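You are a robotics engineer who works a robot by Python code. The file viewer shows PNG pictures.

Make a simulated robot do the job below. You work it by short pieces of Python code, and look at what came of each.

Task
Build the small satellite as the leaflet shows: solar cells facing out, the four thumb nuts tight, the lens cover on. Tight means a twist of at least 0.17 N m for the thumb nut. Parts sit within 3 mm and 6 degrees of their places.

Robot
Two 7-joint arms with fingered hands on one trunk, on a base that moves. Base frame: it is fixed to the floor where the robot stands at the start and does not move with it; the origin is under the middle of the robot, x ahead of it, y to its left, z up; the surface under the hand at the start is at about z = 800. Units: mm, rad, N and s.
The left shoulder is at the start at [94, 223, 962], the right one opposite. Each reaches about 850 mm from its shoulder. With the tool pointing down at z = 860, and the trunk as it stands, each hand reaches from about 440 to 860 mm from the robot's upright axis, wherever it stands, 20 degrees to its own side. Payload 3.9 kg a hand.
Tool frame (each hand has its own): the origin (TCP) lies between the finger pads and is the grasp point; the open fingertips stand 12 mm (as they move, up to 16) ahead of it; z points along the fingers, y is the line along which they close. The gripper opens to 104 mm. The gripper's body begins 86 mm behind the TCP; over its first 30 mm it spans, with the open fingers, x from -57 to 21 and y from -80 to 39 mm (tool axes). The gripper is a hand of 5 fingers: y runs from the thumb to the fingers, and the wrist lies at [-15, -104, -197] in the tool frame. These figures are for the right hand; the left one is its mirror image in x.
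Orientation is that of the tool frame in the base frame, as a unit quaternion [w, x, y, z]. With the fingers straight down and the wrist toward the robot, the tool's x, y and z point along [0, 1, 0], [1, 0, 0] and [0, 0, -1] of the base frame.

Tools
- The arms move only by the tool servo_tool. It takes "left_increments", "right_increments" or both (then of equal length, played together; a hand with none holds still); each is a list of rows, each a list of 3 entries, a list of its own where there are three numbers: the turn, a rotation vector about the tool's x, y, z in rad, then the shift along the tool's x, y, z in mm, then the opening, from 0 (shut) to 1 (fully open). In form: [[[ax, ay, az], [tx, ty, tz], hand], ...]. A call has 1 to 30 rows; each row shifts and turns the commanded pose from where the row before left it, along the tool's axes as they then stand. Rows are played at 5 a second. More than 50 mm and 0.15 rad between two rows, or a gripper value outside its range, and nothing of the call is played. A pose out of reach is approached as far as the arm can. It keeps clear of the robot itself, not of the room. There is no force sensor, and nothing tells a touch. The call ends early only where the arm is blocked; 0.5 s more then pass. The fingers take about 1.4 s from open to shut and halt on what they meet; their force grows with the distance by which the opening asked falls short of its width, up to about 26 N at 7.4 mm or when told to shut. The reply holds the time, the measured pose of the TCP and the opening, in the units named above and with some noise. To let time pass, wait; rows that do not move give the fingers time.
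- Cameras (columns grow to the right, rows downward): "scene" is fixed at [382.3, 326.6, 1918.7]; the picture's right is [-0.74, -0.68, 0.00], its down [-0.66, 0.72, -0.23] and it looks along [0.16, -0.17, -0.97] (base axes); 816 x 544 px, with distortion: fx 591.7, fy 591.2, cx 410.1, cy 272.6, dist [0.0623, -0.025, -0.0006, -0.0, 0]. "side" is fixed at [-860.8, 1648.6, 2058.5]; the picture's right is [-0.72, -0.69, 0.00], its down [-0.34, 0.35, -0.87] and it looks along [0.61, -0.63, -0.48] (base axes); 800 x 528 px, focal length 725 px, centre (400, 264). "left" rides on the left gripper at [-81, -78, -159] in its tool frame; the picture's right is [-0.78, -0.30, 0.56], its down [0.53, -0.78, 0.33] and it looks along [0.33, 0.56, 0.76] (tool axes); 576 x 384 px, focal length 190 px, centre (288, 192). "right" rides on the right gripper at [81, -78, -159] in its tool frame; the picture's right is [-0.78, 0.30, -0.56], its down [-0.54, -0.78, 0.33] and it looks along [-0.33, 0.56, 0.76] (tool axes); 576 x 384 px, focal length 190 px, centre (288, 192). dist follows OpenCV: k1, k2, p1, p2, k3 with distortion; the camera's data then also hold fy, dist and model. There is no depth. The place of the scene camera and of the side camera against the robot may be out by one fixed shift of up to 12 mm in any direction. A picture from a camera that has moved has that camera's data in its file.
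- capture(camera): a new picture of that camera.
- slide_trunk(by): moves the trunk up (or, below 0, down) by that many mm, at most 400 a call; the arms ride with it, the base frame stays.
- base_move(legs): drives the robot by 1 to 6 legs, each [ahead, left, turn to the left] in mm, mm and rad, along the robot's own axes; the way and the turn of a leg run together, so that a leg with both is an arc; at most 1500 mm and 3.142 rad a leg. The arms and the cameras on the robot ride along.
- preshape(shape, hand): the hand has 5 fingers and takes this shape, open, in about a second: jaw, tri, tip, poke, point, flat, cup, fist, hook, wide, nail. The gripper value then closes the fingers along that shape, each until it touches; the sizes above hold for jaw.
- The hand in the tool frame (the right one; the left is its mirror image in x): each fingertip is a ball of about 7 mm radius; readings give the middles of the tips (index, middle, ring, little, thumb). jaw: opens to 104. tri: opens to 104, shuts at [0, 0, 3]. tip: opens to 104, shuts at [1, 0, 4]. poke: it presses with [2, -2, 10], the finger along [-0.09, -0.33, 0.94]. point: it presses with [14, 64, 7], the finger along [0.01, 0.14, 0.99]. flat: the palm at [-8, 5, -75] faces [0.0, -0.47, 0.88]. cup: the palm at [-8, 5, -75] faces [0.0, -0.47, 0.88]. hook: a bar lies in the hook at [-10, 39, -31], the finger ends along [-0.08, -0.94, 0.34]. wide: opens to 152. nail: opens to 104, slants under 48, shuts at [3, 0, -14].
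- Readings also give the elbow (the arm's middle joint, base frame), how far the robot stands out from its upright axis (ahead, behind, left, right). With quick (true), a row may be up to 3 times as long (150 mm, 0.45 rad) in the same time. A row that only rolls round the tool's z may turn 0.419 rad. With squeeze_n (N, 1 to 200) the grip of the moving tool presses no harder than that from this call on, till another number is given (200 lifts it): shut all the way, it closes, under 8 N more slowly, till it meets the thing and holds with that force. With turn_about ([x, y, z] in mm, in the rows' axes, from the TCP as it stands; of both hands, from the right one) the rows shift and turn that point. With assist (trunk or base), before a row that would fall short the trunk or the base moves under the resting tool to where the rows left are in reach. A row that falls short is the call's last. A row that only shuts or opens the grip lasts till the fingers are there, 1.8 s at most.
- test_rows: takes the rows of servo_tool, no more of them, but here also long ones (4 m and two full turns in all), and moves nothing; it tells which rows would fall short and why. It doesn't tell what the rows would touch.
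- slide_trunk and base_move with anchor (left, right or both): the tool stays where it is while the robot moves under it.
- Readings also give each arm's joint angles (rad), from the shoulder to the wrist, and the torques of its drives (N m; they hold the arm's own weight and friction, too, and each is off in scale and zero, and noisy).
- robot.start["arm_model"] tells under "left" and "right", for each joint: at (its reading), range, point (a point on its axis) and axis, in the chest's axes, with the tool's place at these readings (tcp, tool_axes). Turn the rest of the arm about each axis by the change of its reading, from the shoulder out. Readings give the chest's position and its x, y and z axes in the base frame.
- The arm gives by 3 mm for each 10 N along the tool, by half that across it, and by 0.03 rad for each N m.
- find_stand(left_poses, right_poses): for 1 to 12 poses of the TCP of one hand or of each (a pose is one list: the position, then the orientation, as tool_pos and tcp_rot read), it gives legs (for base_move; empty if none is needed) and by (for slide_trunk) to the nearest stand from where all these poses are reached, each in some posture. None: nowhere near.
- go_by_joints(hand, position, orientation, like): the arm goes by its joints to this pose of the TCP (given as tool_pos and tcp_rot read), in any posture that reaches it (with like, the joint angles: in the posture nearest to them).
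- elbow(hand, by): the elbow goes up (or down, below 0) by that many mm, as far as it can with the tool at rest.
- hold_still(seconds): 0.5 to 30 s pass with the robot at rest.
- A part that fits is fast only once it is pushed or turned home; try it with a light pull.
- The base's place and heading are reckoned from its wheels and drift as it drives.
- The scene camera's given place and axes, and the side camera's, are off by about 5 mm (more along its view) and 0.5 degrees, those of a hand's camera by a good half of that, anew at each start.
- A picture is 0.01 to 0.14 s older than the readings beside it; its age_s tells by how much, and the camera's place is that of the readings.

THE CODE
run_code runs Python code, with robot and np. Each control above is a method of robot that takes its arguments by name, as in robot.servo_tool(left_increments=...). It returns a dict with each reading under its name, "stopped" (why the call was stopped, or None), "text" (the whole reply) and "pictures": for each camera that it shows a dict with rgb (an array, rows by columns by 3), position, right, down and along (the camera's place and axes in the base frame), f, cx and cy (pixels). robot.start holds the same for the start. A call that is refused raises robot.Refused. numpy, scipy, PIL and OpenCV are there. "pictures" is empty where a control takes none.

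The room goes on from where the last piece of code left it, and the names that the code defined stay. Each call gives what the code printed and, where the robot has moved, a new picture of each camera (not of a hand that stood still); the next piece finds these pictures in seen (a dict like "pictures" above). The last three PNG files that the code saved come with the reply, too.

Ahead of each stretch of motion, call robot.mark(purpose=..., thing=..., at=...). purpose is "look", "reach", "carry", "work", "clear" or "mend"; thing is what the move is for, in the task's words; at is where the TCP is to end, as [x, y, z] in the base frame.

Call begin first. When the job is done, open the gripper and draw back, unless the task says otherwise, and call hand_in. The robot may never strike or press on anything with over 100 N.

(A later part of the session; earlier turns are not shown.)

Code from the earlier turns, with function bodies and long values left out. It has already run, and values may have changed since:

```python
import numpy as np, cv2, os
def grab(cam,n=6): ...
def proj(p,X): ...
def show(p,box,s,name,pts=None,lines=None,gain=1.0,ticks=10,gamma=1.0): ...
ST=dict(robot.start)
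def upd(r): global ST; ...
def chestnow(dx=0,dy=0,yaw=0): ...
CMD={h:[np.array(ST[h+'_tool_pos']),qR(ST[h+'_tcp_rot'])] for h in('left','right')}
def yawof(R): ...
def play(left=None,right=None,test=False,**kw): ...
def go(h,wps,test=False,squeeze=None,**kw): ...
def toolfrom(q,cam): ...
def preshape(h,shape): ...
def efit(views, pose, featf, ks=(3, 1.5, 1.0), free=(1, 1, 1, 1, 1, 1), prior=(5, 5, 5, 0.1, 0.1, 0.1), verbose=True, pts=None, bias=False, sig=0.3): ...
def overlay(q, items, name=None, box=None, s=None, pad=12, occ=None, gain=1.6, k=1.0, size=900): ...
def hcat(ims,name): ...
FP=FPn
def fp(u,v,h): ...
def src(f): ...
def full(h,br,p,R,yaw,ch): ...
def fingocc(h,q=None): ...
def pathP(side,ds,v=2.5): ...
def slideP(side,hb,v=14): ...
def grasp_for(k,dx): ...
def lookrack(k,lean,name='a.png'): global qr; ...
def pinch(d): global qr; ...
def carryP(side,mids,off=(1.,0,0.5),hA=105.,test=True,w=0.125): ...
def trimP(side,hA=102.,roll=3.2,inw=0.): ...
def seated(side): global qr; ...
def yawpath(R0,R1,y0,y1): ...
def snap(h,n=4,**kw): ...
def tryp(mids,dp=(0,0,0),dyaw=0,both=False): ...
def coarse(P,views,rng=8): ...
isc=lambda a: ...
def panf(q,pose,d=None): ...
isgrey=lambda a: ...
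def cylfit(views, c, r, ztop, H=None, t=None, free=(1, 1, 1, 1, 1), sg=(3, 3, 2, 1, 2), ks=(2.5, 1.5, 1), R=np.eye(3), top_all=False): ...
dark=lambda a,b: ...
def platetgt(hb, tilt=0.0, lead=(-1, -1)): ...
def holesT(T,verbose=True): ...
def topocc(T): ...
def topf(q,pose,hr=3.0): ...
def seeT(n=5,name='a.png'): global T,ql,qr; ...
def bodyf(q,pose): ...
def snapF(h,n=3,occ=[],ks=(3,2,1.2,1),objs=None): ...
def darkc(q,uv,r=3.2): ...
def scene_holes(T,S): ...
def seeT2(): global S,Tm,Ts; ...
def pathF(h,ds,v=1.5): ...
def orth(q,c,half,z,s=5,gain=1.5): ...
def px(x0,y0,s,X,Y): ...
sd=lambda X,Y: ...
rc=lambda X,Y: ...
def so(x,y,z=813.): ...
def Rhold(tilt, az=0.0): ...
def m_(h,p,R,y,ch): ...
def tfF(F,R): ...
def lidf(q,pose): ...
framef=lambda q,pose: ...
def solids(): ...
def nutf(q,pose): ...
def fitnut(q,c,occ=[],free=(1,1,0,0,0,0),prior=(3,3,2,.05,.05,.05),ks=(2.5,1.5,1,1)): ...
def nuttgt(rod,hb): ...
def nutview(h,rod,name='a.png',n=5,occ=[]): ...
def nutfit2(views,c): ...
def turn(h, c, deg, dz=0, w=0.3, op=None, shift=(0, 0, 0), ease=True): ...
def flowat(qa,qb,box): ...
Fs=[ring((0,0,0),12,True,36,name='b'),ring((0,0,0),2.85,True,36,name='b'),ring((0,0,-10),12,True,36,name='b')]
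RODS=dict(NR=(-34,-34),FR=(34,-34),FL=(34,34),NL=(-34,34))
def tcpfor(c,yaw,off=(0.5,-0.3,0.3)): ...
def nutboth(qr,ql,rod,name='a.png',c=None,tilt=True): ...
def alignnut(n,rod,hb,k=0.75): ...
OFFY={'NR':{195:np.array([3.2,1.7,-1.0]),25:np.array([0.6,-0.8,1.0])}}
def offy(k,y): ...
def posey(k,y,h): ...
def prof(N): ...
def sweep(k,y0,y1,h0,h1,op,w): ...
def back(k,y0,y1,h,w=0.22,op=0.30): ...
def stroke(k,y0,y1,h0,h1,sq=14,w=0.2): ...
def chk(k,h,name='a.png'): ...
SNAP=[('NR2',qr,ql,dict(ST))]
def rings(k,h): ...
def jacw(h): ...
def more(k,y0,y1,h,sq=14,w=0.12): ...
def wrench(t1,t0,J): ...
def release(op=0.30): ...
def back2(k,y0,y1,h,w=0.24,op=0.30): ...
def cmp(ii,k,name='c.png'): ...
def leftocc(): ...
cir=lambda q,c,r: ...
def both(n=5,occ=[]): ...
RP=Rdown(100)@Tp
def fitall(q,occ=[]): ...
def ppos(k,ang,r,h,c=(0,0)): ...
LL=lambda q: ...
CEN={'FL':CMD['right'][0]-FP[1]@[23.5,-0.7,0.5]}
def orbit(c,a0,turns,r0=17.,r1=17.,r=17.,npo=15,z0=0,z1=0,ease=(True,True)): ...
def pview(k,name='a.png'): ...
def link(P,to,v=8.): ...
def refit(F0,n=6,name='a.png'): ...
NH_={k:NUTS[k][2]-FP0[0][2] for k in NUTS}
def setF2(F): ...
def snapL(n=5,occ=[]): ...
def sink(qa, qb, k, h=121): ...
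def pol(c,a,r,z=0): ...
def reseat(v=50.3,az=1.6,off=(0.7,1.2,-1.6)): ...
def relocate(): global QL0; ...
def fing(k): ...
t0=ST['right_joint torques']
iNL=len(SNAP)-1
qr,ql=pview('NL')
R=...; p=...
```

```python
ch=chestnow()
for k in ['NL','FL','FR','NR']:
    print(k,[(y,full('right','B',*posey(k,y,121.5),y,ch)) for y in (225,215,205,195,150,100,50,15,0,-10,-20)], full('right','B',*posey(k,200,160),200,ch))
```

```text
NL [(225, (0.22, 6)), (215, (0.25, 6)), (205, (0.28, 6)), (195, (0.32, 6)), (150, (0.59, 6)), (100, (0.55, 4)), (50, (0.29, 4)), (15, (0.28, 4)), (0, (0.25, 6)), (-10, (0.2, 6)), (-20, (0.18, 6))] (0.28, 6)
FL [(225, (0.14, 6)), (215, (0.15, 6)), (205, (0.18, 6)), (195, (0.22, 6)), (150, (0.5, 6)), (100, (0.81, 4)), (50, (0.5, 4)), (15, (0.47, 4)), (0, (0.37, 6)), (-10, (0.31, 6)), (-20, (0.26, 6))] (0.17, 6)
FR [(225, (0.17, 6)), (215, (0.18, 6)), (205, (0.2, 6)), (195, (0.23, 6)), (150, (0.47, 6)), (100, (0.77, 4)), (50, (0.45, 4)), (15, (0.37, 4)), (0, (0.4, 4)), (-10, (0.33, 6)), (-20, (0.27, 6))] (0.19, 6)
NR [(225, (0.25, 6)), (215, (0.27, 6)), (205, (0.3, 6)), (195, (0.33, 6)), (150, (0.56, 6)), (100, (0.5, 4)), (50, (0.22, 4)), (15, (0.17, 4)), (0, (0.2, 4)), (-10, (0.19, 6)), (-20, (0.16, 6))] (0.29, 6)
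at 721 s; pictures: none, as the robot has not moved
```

```python
c=CEN['NL']
P=orbit(c,175,1.5,r0=14.8,r=14.8,r1=14.8)
play(right=P)
print(ST['right_joint torques'])
pT,RT=posey('NL',208,162)
robot.mark(purpose='reach',thing='near-left thumb nut',at=posey('NL',208,121.5)[0].round(1).tolist())
e=pol(c,-5+10,23.5,0.5)
go('right',[(e,RP,0.,8),(e+[0,0,24],RP,0.,16),(pT,RT,0.,30)],blend=[3,12],w=0.145,op0=0.)
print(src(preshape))
```

```text
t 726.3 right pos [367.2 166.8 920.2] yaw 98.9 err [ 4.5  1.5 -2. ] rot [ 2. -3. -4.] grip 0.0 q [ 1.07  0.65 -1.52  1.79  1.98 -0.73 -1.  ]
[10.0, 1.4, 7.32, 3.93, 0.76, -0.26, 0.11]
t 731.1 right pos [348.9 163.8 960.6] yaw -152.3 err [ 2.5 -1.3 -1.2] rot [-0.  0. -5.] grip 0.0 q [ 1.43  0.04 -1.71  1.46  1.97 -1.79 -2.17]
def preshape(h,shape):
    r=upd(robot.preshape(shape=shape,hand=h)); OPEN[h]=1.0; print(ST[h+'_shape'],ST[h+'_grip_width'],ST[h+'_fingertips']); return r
at 731 s; pictures: scene, right, side
```

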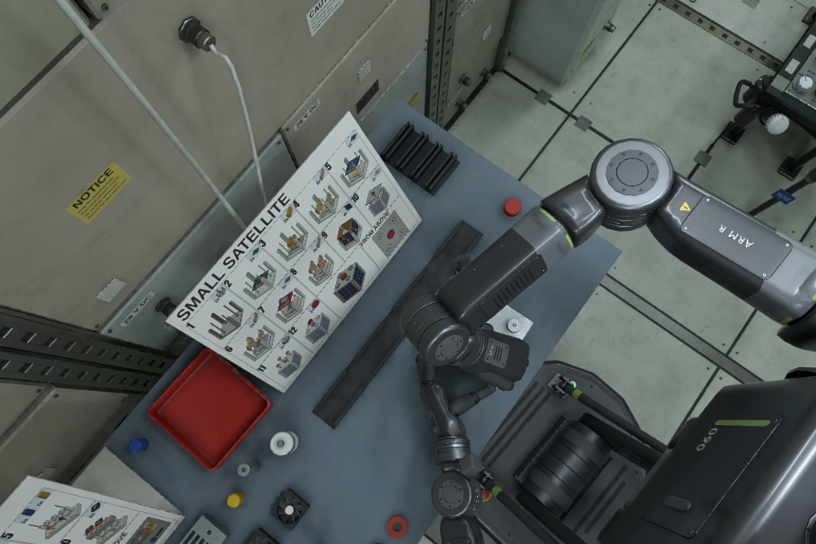

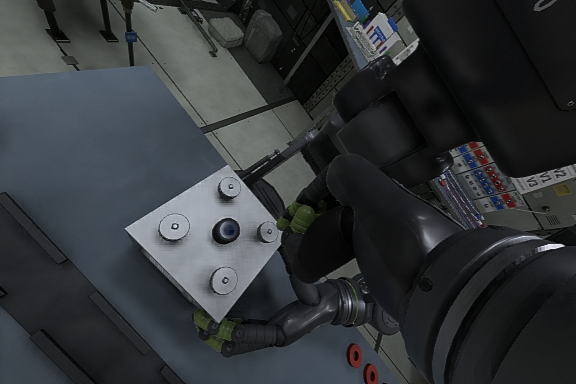

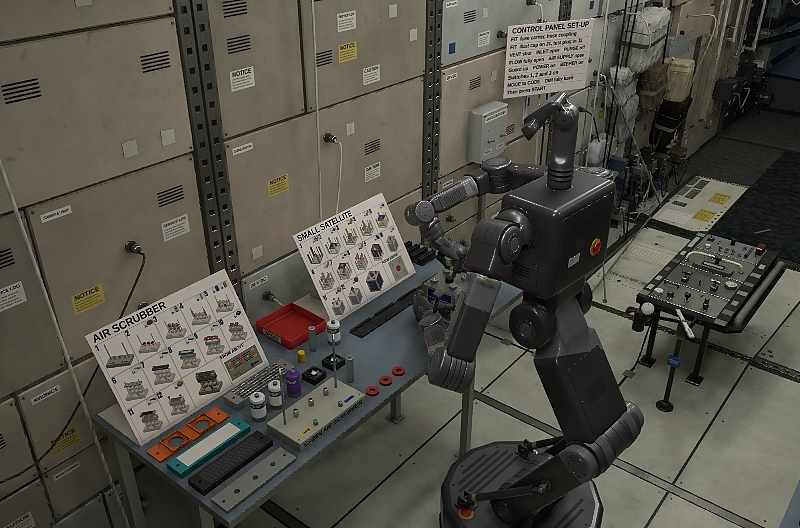

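```python
preshape('right','tri')
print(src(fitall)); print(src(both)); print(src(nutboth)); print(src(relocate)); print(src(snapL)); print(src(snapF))
```

```text
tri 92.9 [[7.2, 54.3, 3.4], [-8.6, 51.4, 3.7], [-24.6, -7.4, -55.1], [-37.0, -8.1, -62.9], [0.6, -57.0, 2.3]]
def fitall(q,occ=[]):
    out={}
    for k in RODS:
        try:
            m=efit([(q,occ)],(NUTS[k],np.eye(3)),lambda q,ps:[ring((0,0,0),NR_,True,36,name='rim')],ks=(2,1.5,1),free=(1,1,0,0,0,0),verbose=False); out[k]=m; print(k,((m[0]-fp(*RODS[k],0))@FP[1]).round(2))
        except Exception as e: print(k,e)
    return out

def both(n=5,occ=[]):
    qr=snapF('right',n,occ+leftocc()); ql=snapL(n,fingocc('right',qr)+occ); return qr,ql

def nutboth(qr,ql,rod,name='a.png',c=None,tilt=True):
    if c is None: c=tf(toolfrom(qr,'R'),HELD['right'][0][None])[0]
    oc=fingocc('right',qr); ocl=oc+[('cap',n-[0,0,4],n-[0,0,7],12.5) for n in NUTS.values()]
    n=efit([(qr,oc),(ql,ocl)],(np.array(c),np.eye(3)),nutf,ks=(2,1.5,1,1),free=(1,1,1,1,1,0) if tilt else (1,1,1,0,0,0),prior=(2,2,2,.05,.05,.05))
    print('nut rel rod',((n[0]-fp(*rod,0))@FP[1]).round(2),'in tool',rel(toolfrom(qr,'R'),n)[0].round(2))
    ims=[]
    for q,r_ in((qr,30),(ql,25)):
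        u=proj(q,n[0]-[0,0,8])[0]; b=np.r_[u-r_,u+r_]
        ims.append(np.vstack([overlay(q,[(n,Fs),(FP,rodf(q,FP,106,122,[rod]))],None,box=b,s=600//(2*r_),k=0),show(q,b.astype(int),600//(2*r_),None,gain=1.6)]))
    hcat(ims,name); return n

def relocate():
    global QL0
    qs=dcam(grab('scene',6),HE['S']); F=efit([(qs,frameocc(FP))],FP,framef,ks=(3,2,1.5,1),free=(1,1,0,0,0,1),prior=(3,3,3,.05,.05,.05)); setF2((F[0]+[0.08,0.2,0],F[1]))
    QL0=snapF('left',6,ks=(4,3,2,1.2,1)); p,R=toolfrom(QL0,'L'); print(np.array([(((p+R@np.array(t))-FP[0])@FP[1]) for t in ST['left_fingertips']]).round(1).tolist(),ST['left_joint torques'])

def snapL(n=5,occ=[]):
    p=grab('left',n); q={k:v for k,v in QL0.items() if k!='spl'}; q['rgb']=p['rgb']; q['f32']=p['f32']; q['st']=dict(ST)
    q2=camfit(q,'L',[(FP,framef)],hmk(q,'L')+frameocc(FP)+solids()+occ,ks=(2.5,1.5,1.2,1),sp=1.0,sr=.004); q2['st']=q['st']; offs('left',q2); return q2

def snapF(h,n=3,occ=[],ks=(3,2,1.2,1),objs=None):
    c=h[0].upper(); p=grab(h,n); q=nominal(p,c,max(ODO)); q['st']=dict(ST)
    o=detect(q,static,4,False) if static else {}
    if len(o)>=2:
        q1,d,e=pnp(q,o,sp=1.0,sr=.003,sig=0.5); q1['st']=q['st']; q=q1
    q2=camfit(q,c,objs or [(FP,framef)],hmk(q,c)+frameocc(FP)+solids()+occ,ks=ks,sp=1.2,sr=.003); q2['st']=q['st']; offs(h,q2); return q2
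at 732 s; pictures: scene, right, side
```

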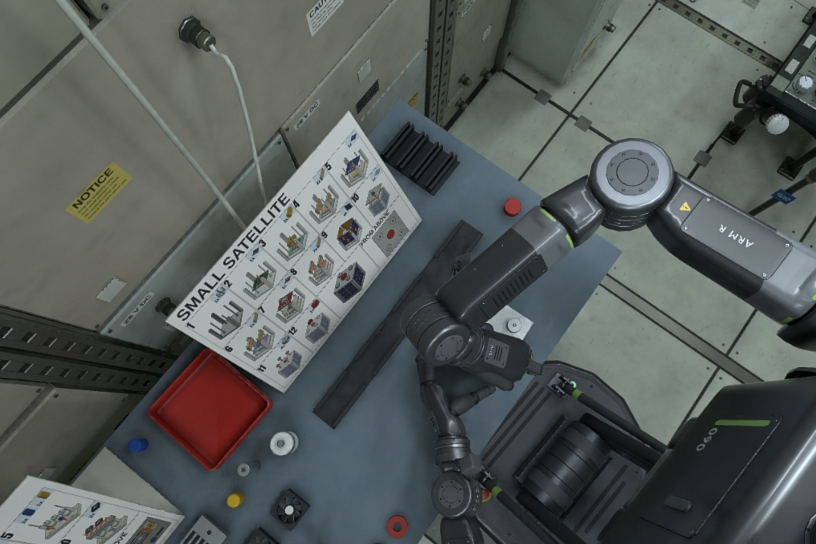

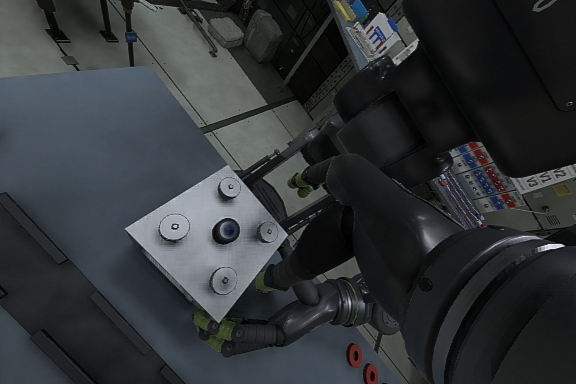

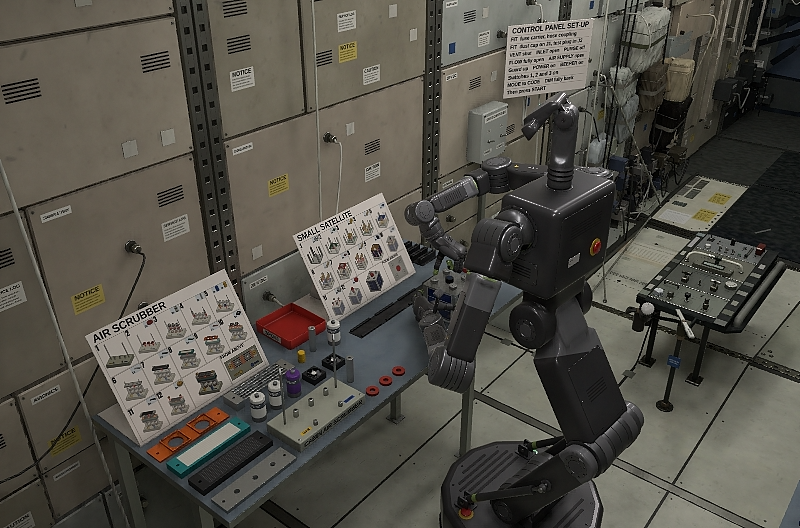

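```python
NH_['NL']=121.4
NUTS={k:fp(*RODS[k],NH_[k]) for k in RODS}
qr,ql=both(8)
SNAP.append(('all',qr,ql,dict(ST)))
m=fitall(qr)
oc=fingocc('right',qr)
NF={}
for k in RODS:
    ocl=oc+[('cap',n-[0,0,4],n-[0,0,7],12.5) for kk,n in NUTS.items() if kk!=k]
    n=efit([(qr,oc),(ql,ocl)],(NUTS[k],np.eye(3)),nutf,ks=(2,1.5,1,1),free=(1,1,1,0,0,0),prior=(2,2,2,.05,.05,.05),verbose=False); NF[k]=n
    print(k,((n[0]-fp(*RODS[k],0))@FP[1]).round(2))
u=proj(qr,fp(0,0,115))[0]; v=proj(ql,fp(0,0,115))[0]
hcat([overlay(qr,[(NF[k],Fs) for k in RODS],None,box=np.r_[u-75,u+75],s=5,k=0),show(ql,np.r_[v-62,v+62].astype(int),6,None,gain=1.6)],'a.png')
```

```text
camfit R edges 252 0.05 holes 0 moved [ 0.86 -0.02  1.62]
right seen [349.6 165.6 961.4] yaw -152.52 minus cmd [ 3.2  0.5 -0.5] [-2.4 -0.6 -9.1]
camfit L edges 146 0.11 holes 0 moved [ 0.11  1.23 -0.67]
left seen [380.2 189.9 868. ] yaw 8.19 minus cmd [-0.1  1.  -2.8] [  3.3  -7.9 -12. ]
NR [ -0.93  -0.3  121.4 ]
FR [ -0.81  -0.5  121.2 ]
FL [  0.49  -0.32 120.8 ]
NL [ -1.08  -0.34 121.4 ]
NR [ -0.59  -0.55 121.83]
FR [ -0.65  -0.55 121.74]
FL [ -0.18  -0.34 121.55]
NL [ -0.64  -0.28 122.17]
at 736 s; pictures: a.png
```

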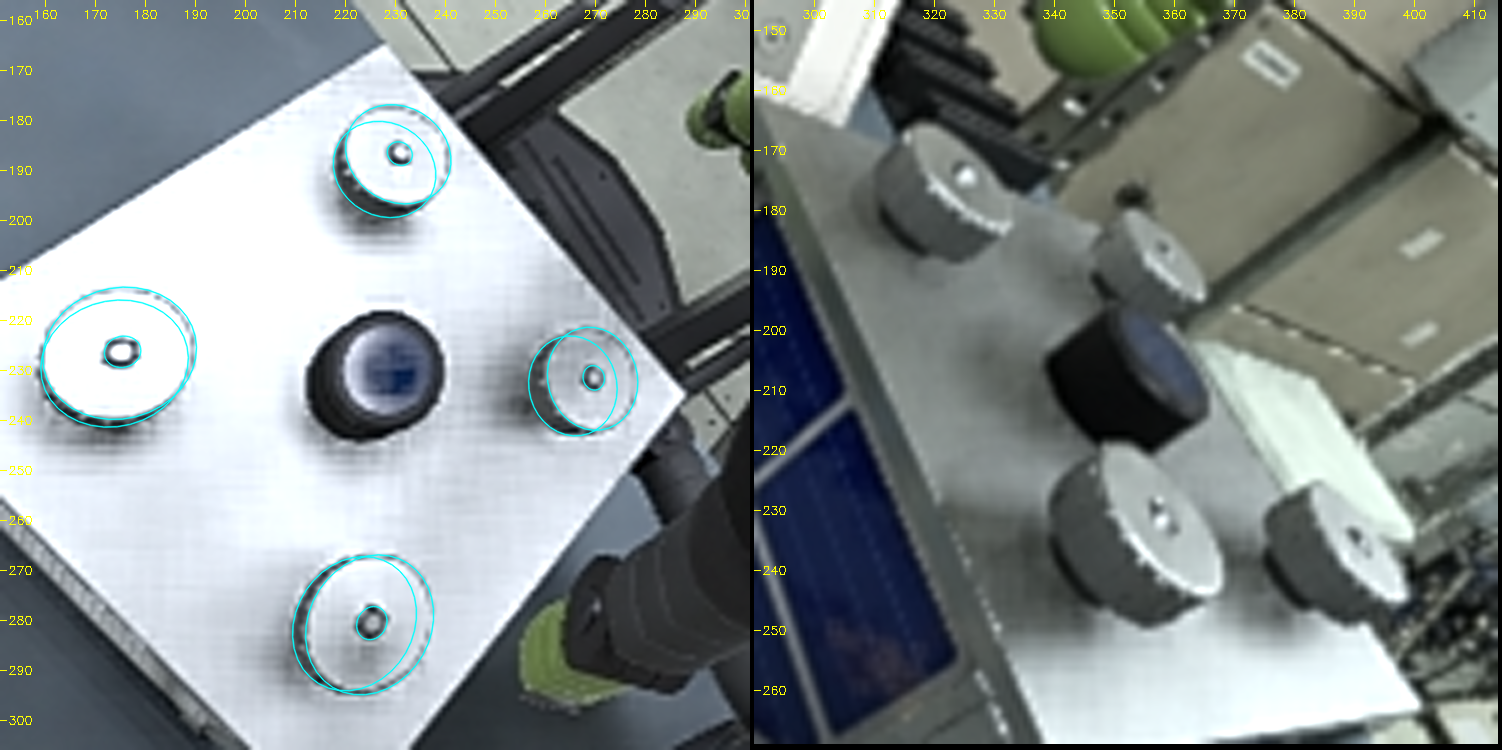

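```python
OFFY['NL']={205:np.array([3.8,0.9,-0.5]),15:np.array([1.6,0.9,0.8])}
NIT=np.array([-0.3,1.4,0])
p,R=posey('NL',208,121.8)
robot.mark(purpose='reach',thing='near-left thumb nut',at=p.round(1).tolist())
go('right',[(p+[0,0,22],R,0.32,10),(p,R,0.30,10)],blend=4,op0=0.9)
qr,ql,h=chk('NL',122); SNAP.append(('NL',qr,ql,dict(ST)))
print((toolfrom(qr,'R')[0]-fp(*RODS['NL'],0))@FP[1])
```

```text
t 738.1 right pos [349.3 164.5 921.5] yaw -152.3 err [ 3.5 -1.  -0.6] rot [ 0.  0. -5.] grip 31.0 q [ 1.36  0.03 -1.75  1.4   1.9  -1.76 -2.22]
camfit R edges 222 0.06 holes 0 moved [ 1.67 -0.42  1.32]
right seen [349.6 166.3 922. ] yaw -152.50 minus cmd [ 3.7  0.8 -0.1] [-4.9 -0.7 -8.8]
camfit L edges 76 0.12 holes 0 moved [ 0.29  1.25 -0.66]
left seen [380.3 189.9 868. ] yaw 8.23 minus cmd [ 0.1  1.  -2.8] [  2.8  -7.2 -11.4]
p [347.92 165.74 921.74] yaw 0.00 pitch 0.00 roll 0.00 n,med [(40, 0.17), (14, 0.18)] sd [0.1  0.08 0.09] [0. 0. 0.] 
nut rel rod [ -0.35  -0.24 121.93] in tool [-0.25  1.71  0.23]
tq [12.66, -0.81, 8.36, 1.46, 0.53, -0.24, 0.05] [2.81, 3.77, 3.24, 4.66, 0.06, 0.27, -0.01] [[8.9, 21.9, 4.0], [-9.1, 22.8, 4.6], [-24.6, -7.4, -55.1], [-37.0, -8.1, -62.9], [0.2, -23.2, 2.6]]
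[  1.34181676   0.11546361 122.15668113]
at 738 s; pictures: scene, right, side, a.png
```

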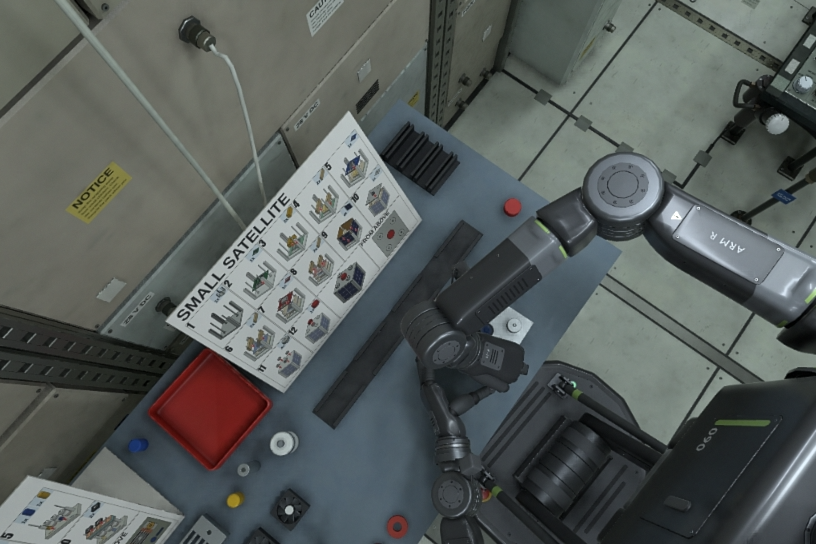

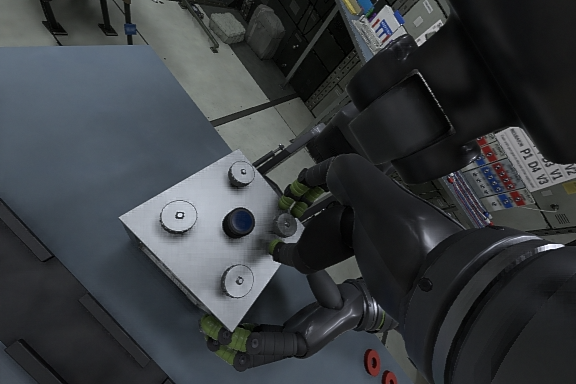

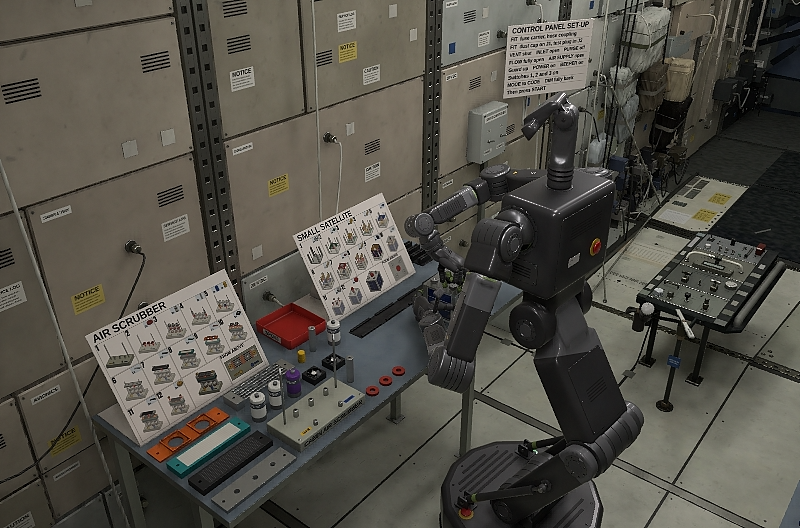

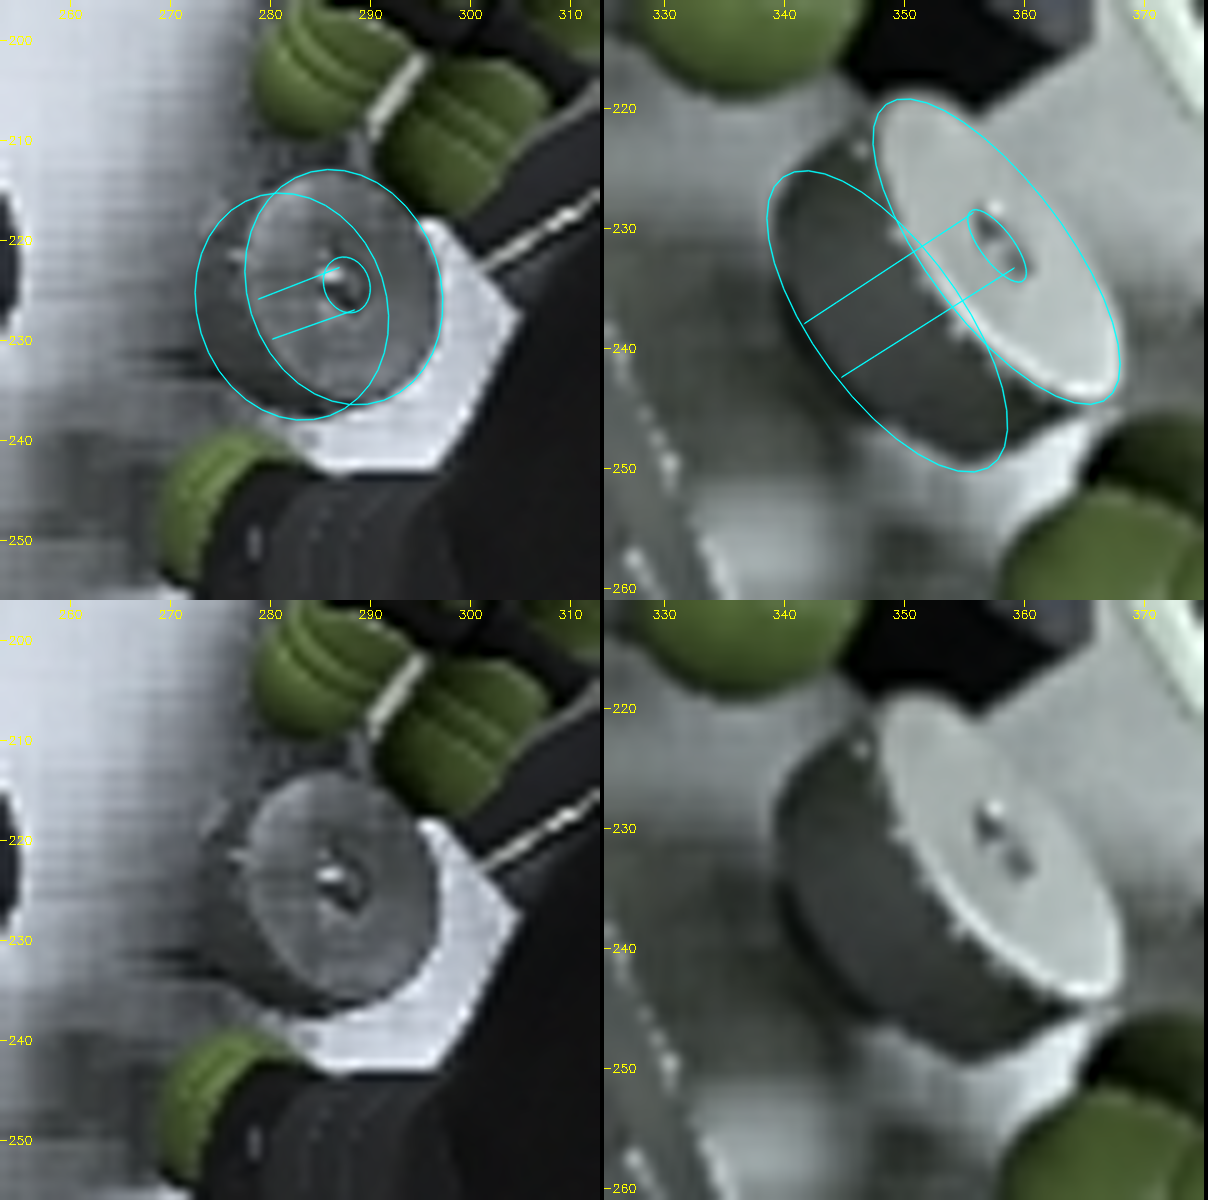

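```python
robot.mark(purpose='work',thing='near-left thumb nut',at=posey('NL',12,121.5)[0].round(1).tolist())
stroke('NL',208,12,121.8,121.5,sq=18)
qr,ql,h=chk('NL',121.6); SNAP.append(('NL',qr,ql,dict(ST)))
w=release()
```

```text
t 742.9 right pos [347.9 163.3 920.1] yaw 11.8 err [ 2.7 -1.8 -0.4] rot [ 3. -5. -4.] grip 14.1 q [ 0.94  0.35 -1.56  2.23  0.3  -1.74  1.49]
camfit R edges 147 0.12 holes 0 moved [-0.21  0.66  1.29]
right seen [346.9 164.6 922.1] yaw 12.17 minus cmd [ 1.7 -0.5  1.6] [ 5.5 -8.2  2.9]
camfit L edges 111 0.11 holes 0 moved [ 0.88  1.57 -0.1 ]
left seen [379.9 189.3 868.6] yaw 8.00 minus cmd [-0.3  0.4 -2.1] [ -1.8  -2.9 -15.5]
p [347.47 166.01 922.65] yaw 0.00 pitch 0.00 roll 0.00 n,med [(14, 0.2), (7, 0.16)] sd [0.29 0.19 0.24] [0. 0. 0.] 
nut rel rod [ -0.76   0.09 122.84] in tool [ 1.25  0.86 -0.52]
tq [9.88, -0.44, 8.4, 3.32, -1.48, -0.2, 0.0] [3.84, 3.87, 3.61, 7.07, 0.16, -0.26, 0.11] [[8.7, 13.9, 4.3], [-8.0, 14.5, 3.5], [-24.6, -5.3, -65.9], [-37.4, -4.9, -71.5], [1.3, -15.8, 2.6]]
t 745.1 right pos [347.4 162.4 918.5] yaw 11.9 err [ 2.2 -2.7 -2. ] rot [ 2. -4. -1.] grip 29.0 q [ 0.94  0.35 -1.56  2.22  0.3  -1.74  1.49]
[9.88, -0.44, 8.4, 3.32, -1.48, -0.2, 0.0] [8.54, -0.74, 6.25, 3.65, -0.48, -0.08, -0.02]
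F [ 3.4 -0.3  3.2] M [-0.001 -0.001  0.012] cw twist -0.012 +- 0.059
at 745 s; pictures: scene, right, side, a.png
```

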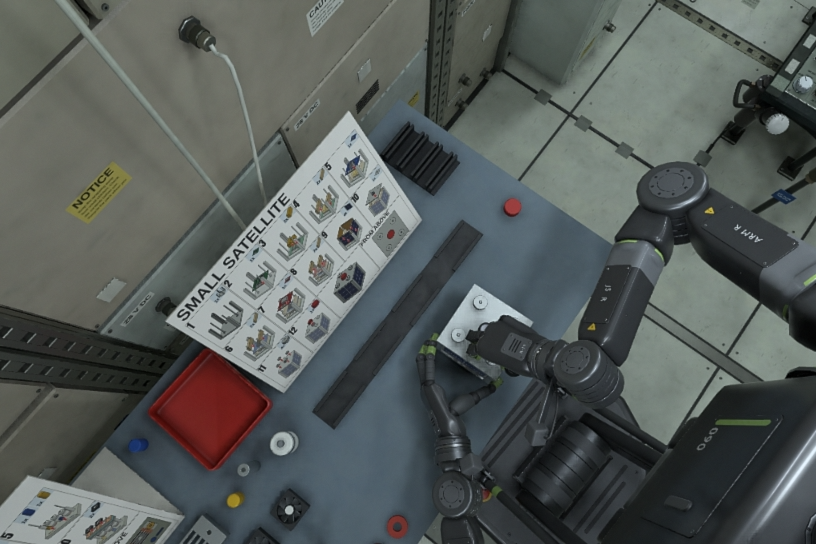

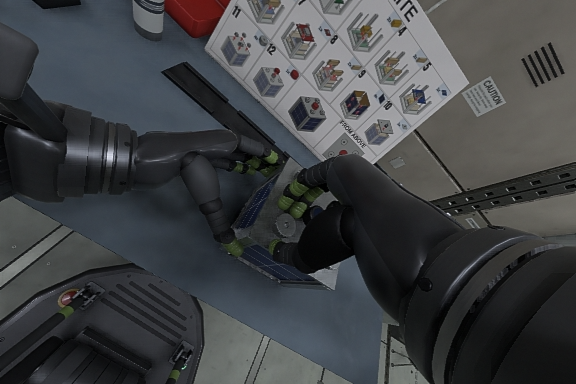

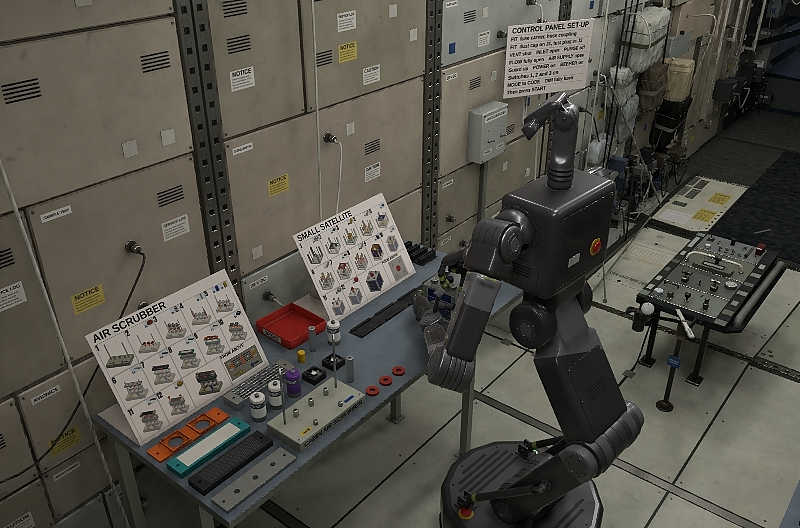

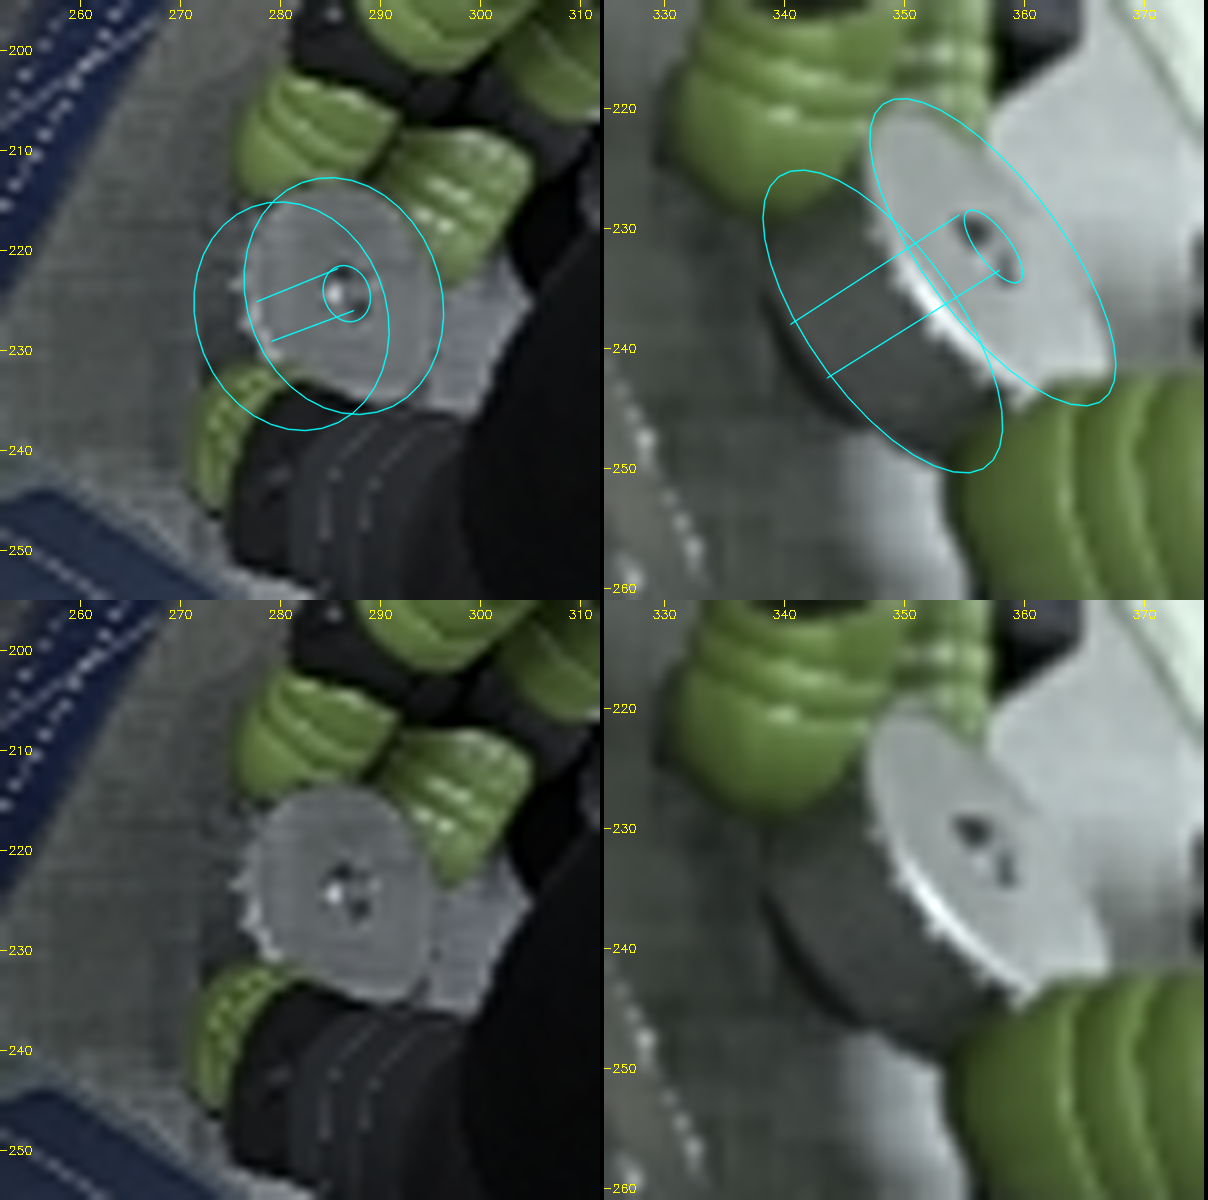

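```python
OFFY['NL']={205:np.array([4.0,1.1,-0.2]),15:np.array([1.8,-0.8,0.2])}
back2('NL',12,208,121.6)
qr,ql,h=chk('NL',121.6,'b.png'); SNAP.append(('NL',qr,ql,dict(ST))); sink(SNAP[-3][2],ql,'NL',121.8)
stroke('NL',208,12,121.6,121.3,sq=18)
qr,ql,h=chk('NL',121.3); SNAP.append(('NL',qr,ql,dict(ST)))
w=release()
```

```text
t 748.7 right pos [348.1 164.  918.6] yaw -151.8 err [ 2.5 -1.3 -3. ] rot [3. 1. 4.] grip 29.0 q [ 1.4   0.02 -1.8   1.41  1.94 -1.72 -2.24]
camfit R edges 220 0.1 holes 0 moved [-1.79  0.13  1.11]
right seen [348.5 166.2 920.4] yaw -152.34 minus cmd [ 2.9  0.9 -1.2] [-1.5 -3.5 -6. ]
camfit L edges 66 0.07 holes 0 moved [-0.47  0.65 -1.06]
left seen [379.2 189.2 867.4] yaw 8.05 minus cmd [-1.   0.3 -3.3] [  3.9  -7.4 -14.5]
p [347.38 165.78 920.72] yaw 0.00 pitch 0.00 roll 0.00 n,med [(42, 0.17), (11, 0.37)] sd [0.1  0.09 0.11] [0. 0. 0.] 
nut rel rod [ -0.89  -0.13 120.9 ] in tool [-0.15  1.22 -0.34]
tq [10.94, -1.79, 6.79, 0.65, 0.15, 0.04, -0.2] [2.24, 3.08, 2.9, 4.7, -0.03, -0.08, -0.04] [[9.4, 23.2, 3.7], [-8.3, 21.9, 3.8], [-25.4, -6.7, -55.9], [-37.4, -8.6, -62.4], [1.3, -23.2, 3.2]]
NL sank 0.19 side [-0.03 -0.05] 0.977
t 753.3 right pos [347.4 170.  921.8] yaw 11.8 err [2.4 3.2 0.9] rot [ 15. -20.  -4.] grip 0.0 q [ 0.99  0.34 -1.61  2.22  0.32 -1.73  1.55]
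camfit R edges 174 0.21 holes 0 moved [0.25 3.95 1.72]
right seen [346.6 174.2 923.8] yaw 11.52 minus cmd [1.6 7.4 2.9] [ 17.7 -17.8  -8.3]
camfit L edges 135 0.16 holes 0 moved [ 1.51  4.79 -1.03]
left seen [379.5 191.6 867.8] yaw 7.32 minus cmd [-0.7  2.7 -2.9] [  0.4  -6.3 -27.4]
p [346.81 164.36 921.63] yaw 0.00 pitch 0.00 roll 0.00 n,med [(11, 0.18), None] sd [0.84 0.78 1.53] [0. 0. 0.] 
nut rel rod [ -1.63  -1.46 121.82] in tool [-9.69 -1.79  2.  ]
tq [7.25, 4.21, 3.16, 0.81, 0.22, -1.41, -0.29] [3.14, 4.82, 4.57, 5.31, 0.07, 0.44, -0.01] [[6.0, -6.7, 0.0], [-3.5, 13.5, 7.4], [-25.1, -5.0, -65.5], [-37.6, -6.4, -69.7], [-11.3, 14.5, -6.6]]
t 754.8 right pos [348.2 166.6 918.7] yaw 12.0 err [ 3.2 -0.2 -2.2] rot [-1. -7.  0.] grip 35.3 q [ 0.99  0.34 -1.61  2.22  0.33 -1.73  1.54]
[7.25, 4.21, 3.16, 0.81, 0.22, -1.41, -0.29] [9.57, -1.8, 7.52, 3.7, -0.7, 0.07, -0.04]
F [  2.7  -5.7 -12. ] M [ 0.07  -0.04  -0.019] cw twist 0.019 +- 0.060
at 755 s; pictures: scene, right, side, b.png, a.png
```

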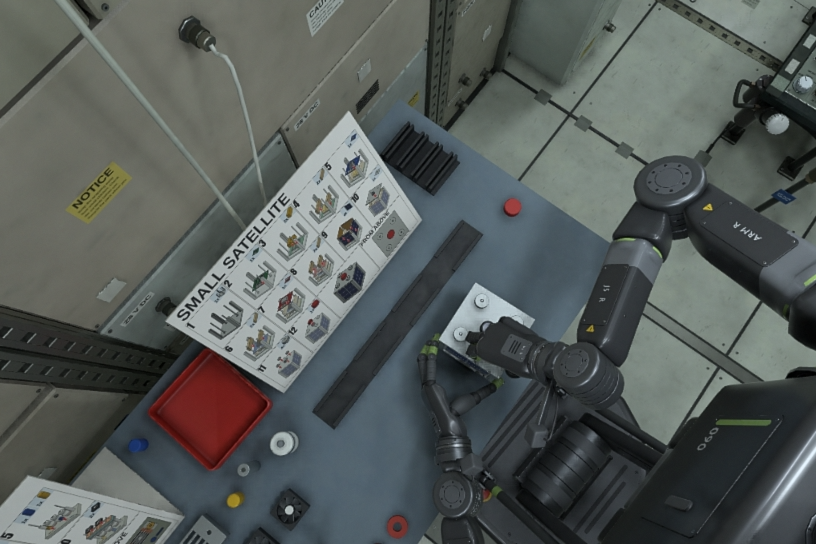

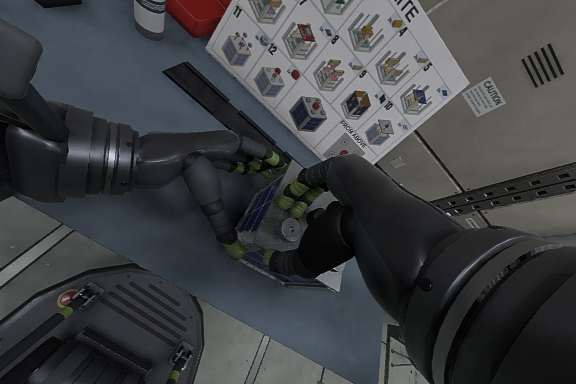

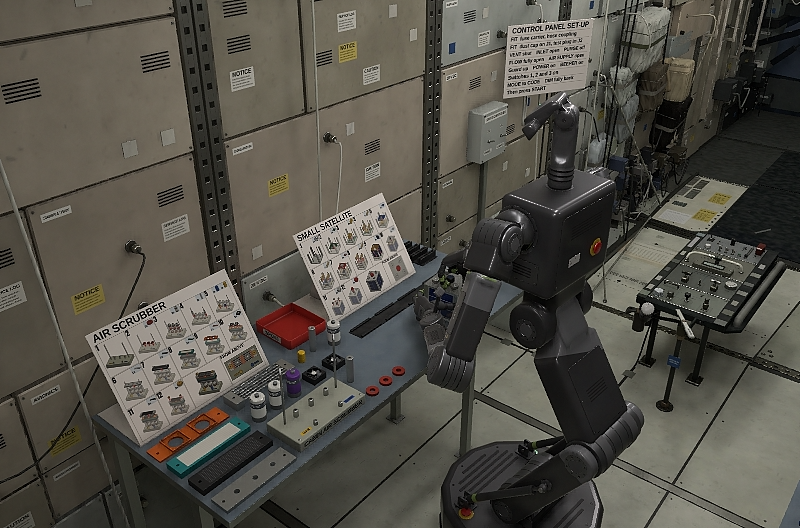

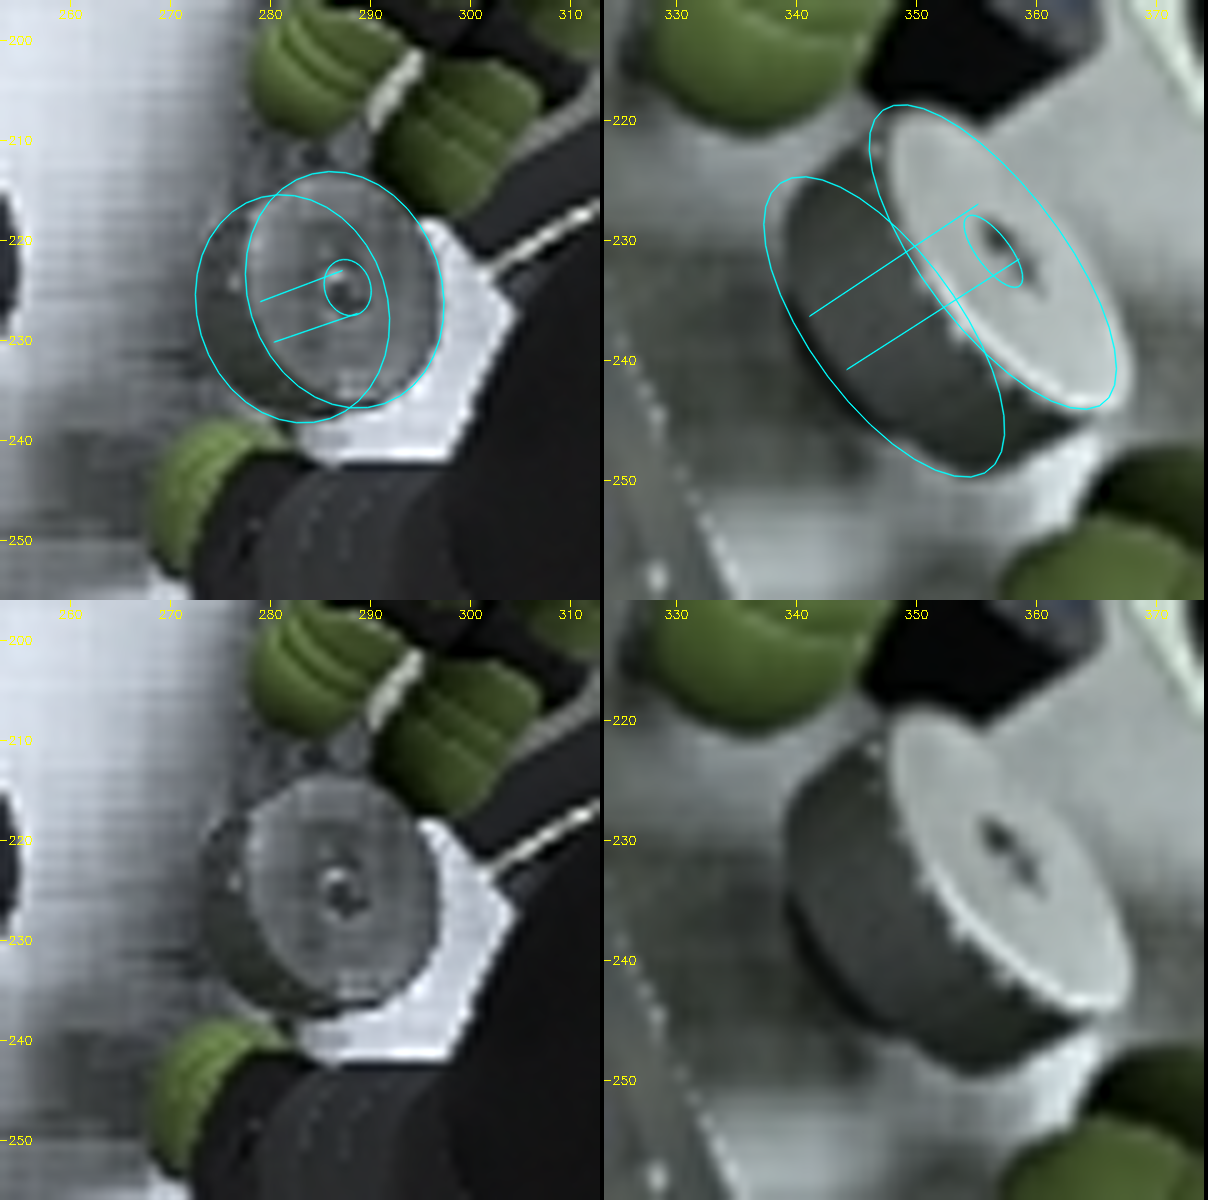

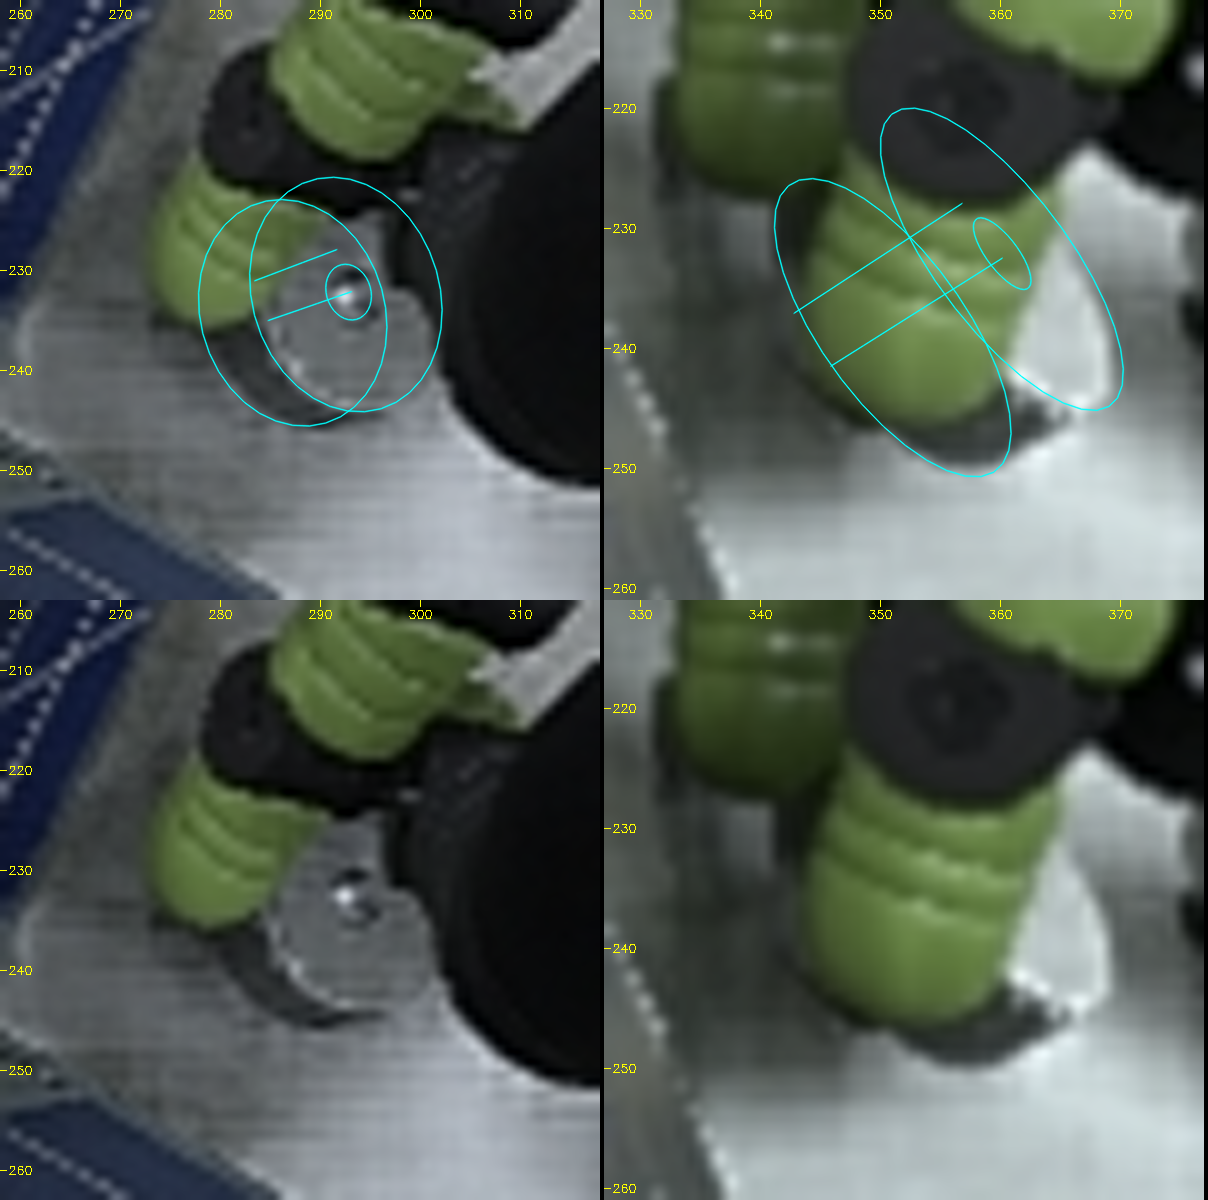

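```python
relocate(); print(FP[0],yawof(FP[1]) if False else np.degrees(np.arctan2(FP[1][1,0],FP[1][0,0])))
NUTS={k:fp(*RODS[k],121.4) for k in RODS}
qr,ql,h=chk('NL',121.3); SNAP.append(('NL',qr,ql,dict(ST)))
sink(SNAP[-3][2],ql,'NL',121.5)
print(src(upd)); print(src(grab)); print(ST.keys())
```

```text
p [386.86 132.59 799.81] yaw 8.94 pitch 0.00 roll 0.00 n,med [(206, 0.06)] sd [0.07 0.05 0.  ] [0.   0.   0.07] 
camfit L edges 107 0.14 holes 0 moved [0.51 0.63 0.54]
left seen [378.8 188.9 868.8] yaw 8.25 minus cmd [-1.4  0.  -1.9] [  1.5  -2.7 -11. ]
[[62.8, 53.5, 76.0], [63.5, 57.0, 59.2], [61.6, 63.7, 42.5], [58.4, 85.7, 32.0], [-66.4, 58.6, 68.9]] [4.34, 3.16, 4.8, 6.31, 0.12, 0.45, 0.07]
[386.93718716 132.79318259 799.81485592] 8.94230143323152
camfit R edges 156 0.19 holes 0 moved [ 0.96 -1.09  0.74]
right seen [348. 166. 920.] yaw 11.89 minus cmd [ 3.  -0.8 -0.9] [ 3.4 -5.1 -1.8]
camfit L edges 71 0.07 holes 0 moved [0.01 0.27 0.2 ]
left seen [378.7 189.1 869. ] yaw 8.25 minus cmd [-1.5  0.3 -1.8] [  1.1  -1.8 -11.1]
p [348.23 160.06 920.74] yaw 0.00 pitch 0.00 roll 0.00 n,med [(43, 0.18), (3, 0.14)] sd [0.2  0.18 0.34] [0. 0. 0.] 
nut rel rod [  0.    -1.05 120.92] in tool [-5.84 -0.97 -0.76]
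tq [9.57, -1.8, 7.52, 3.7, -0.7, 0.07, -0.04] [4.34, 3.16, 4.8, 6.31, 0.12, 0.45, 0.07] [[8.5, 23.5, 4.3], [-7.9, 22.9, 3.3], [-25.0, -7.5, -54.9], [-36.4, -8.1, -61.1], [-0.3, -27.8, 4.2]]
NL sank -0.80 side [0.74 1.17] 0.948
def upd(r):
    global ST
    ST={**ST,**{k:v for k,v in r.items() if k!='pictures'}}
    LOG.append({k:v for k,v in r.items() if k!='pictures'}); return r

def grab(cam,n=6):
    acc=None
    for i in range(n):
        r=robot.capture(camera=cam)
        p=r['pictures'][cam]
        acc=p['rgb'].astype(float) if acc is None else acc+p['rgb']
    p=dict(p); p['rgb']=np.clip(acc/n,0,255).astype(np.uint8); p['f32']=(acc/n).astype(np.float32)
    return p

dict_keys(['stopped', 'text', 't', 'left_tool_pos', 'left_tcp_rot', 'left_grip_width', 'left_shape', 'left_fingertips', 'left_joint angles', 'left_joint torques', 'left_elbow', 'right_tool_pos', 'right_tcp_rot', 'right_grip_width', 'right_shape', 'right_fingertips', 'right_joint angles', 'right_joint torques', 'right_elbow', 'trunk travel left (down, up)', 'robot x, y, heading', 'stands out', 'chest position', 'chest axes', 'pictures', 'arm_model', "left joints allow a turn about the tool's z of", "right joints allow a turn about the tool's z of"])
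at 755 s; pictures: a.png
```

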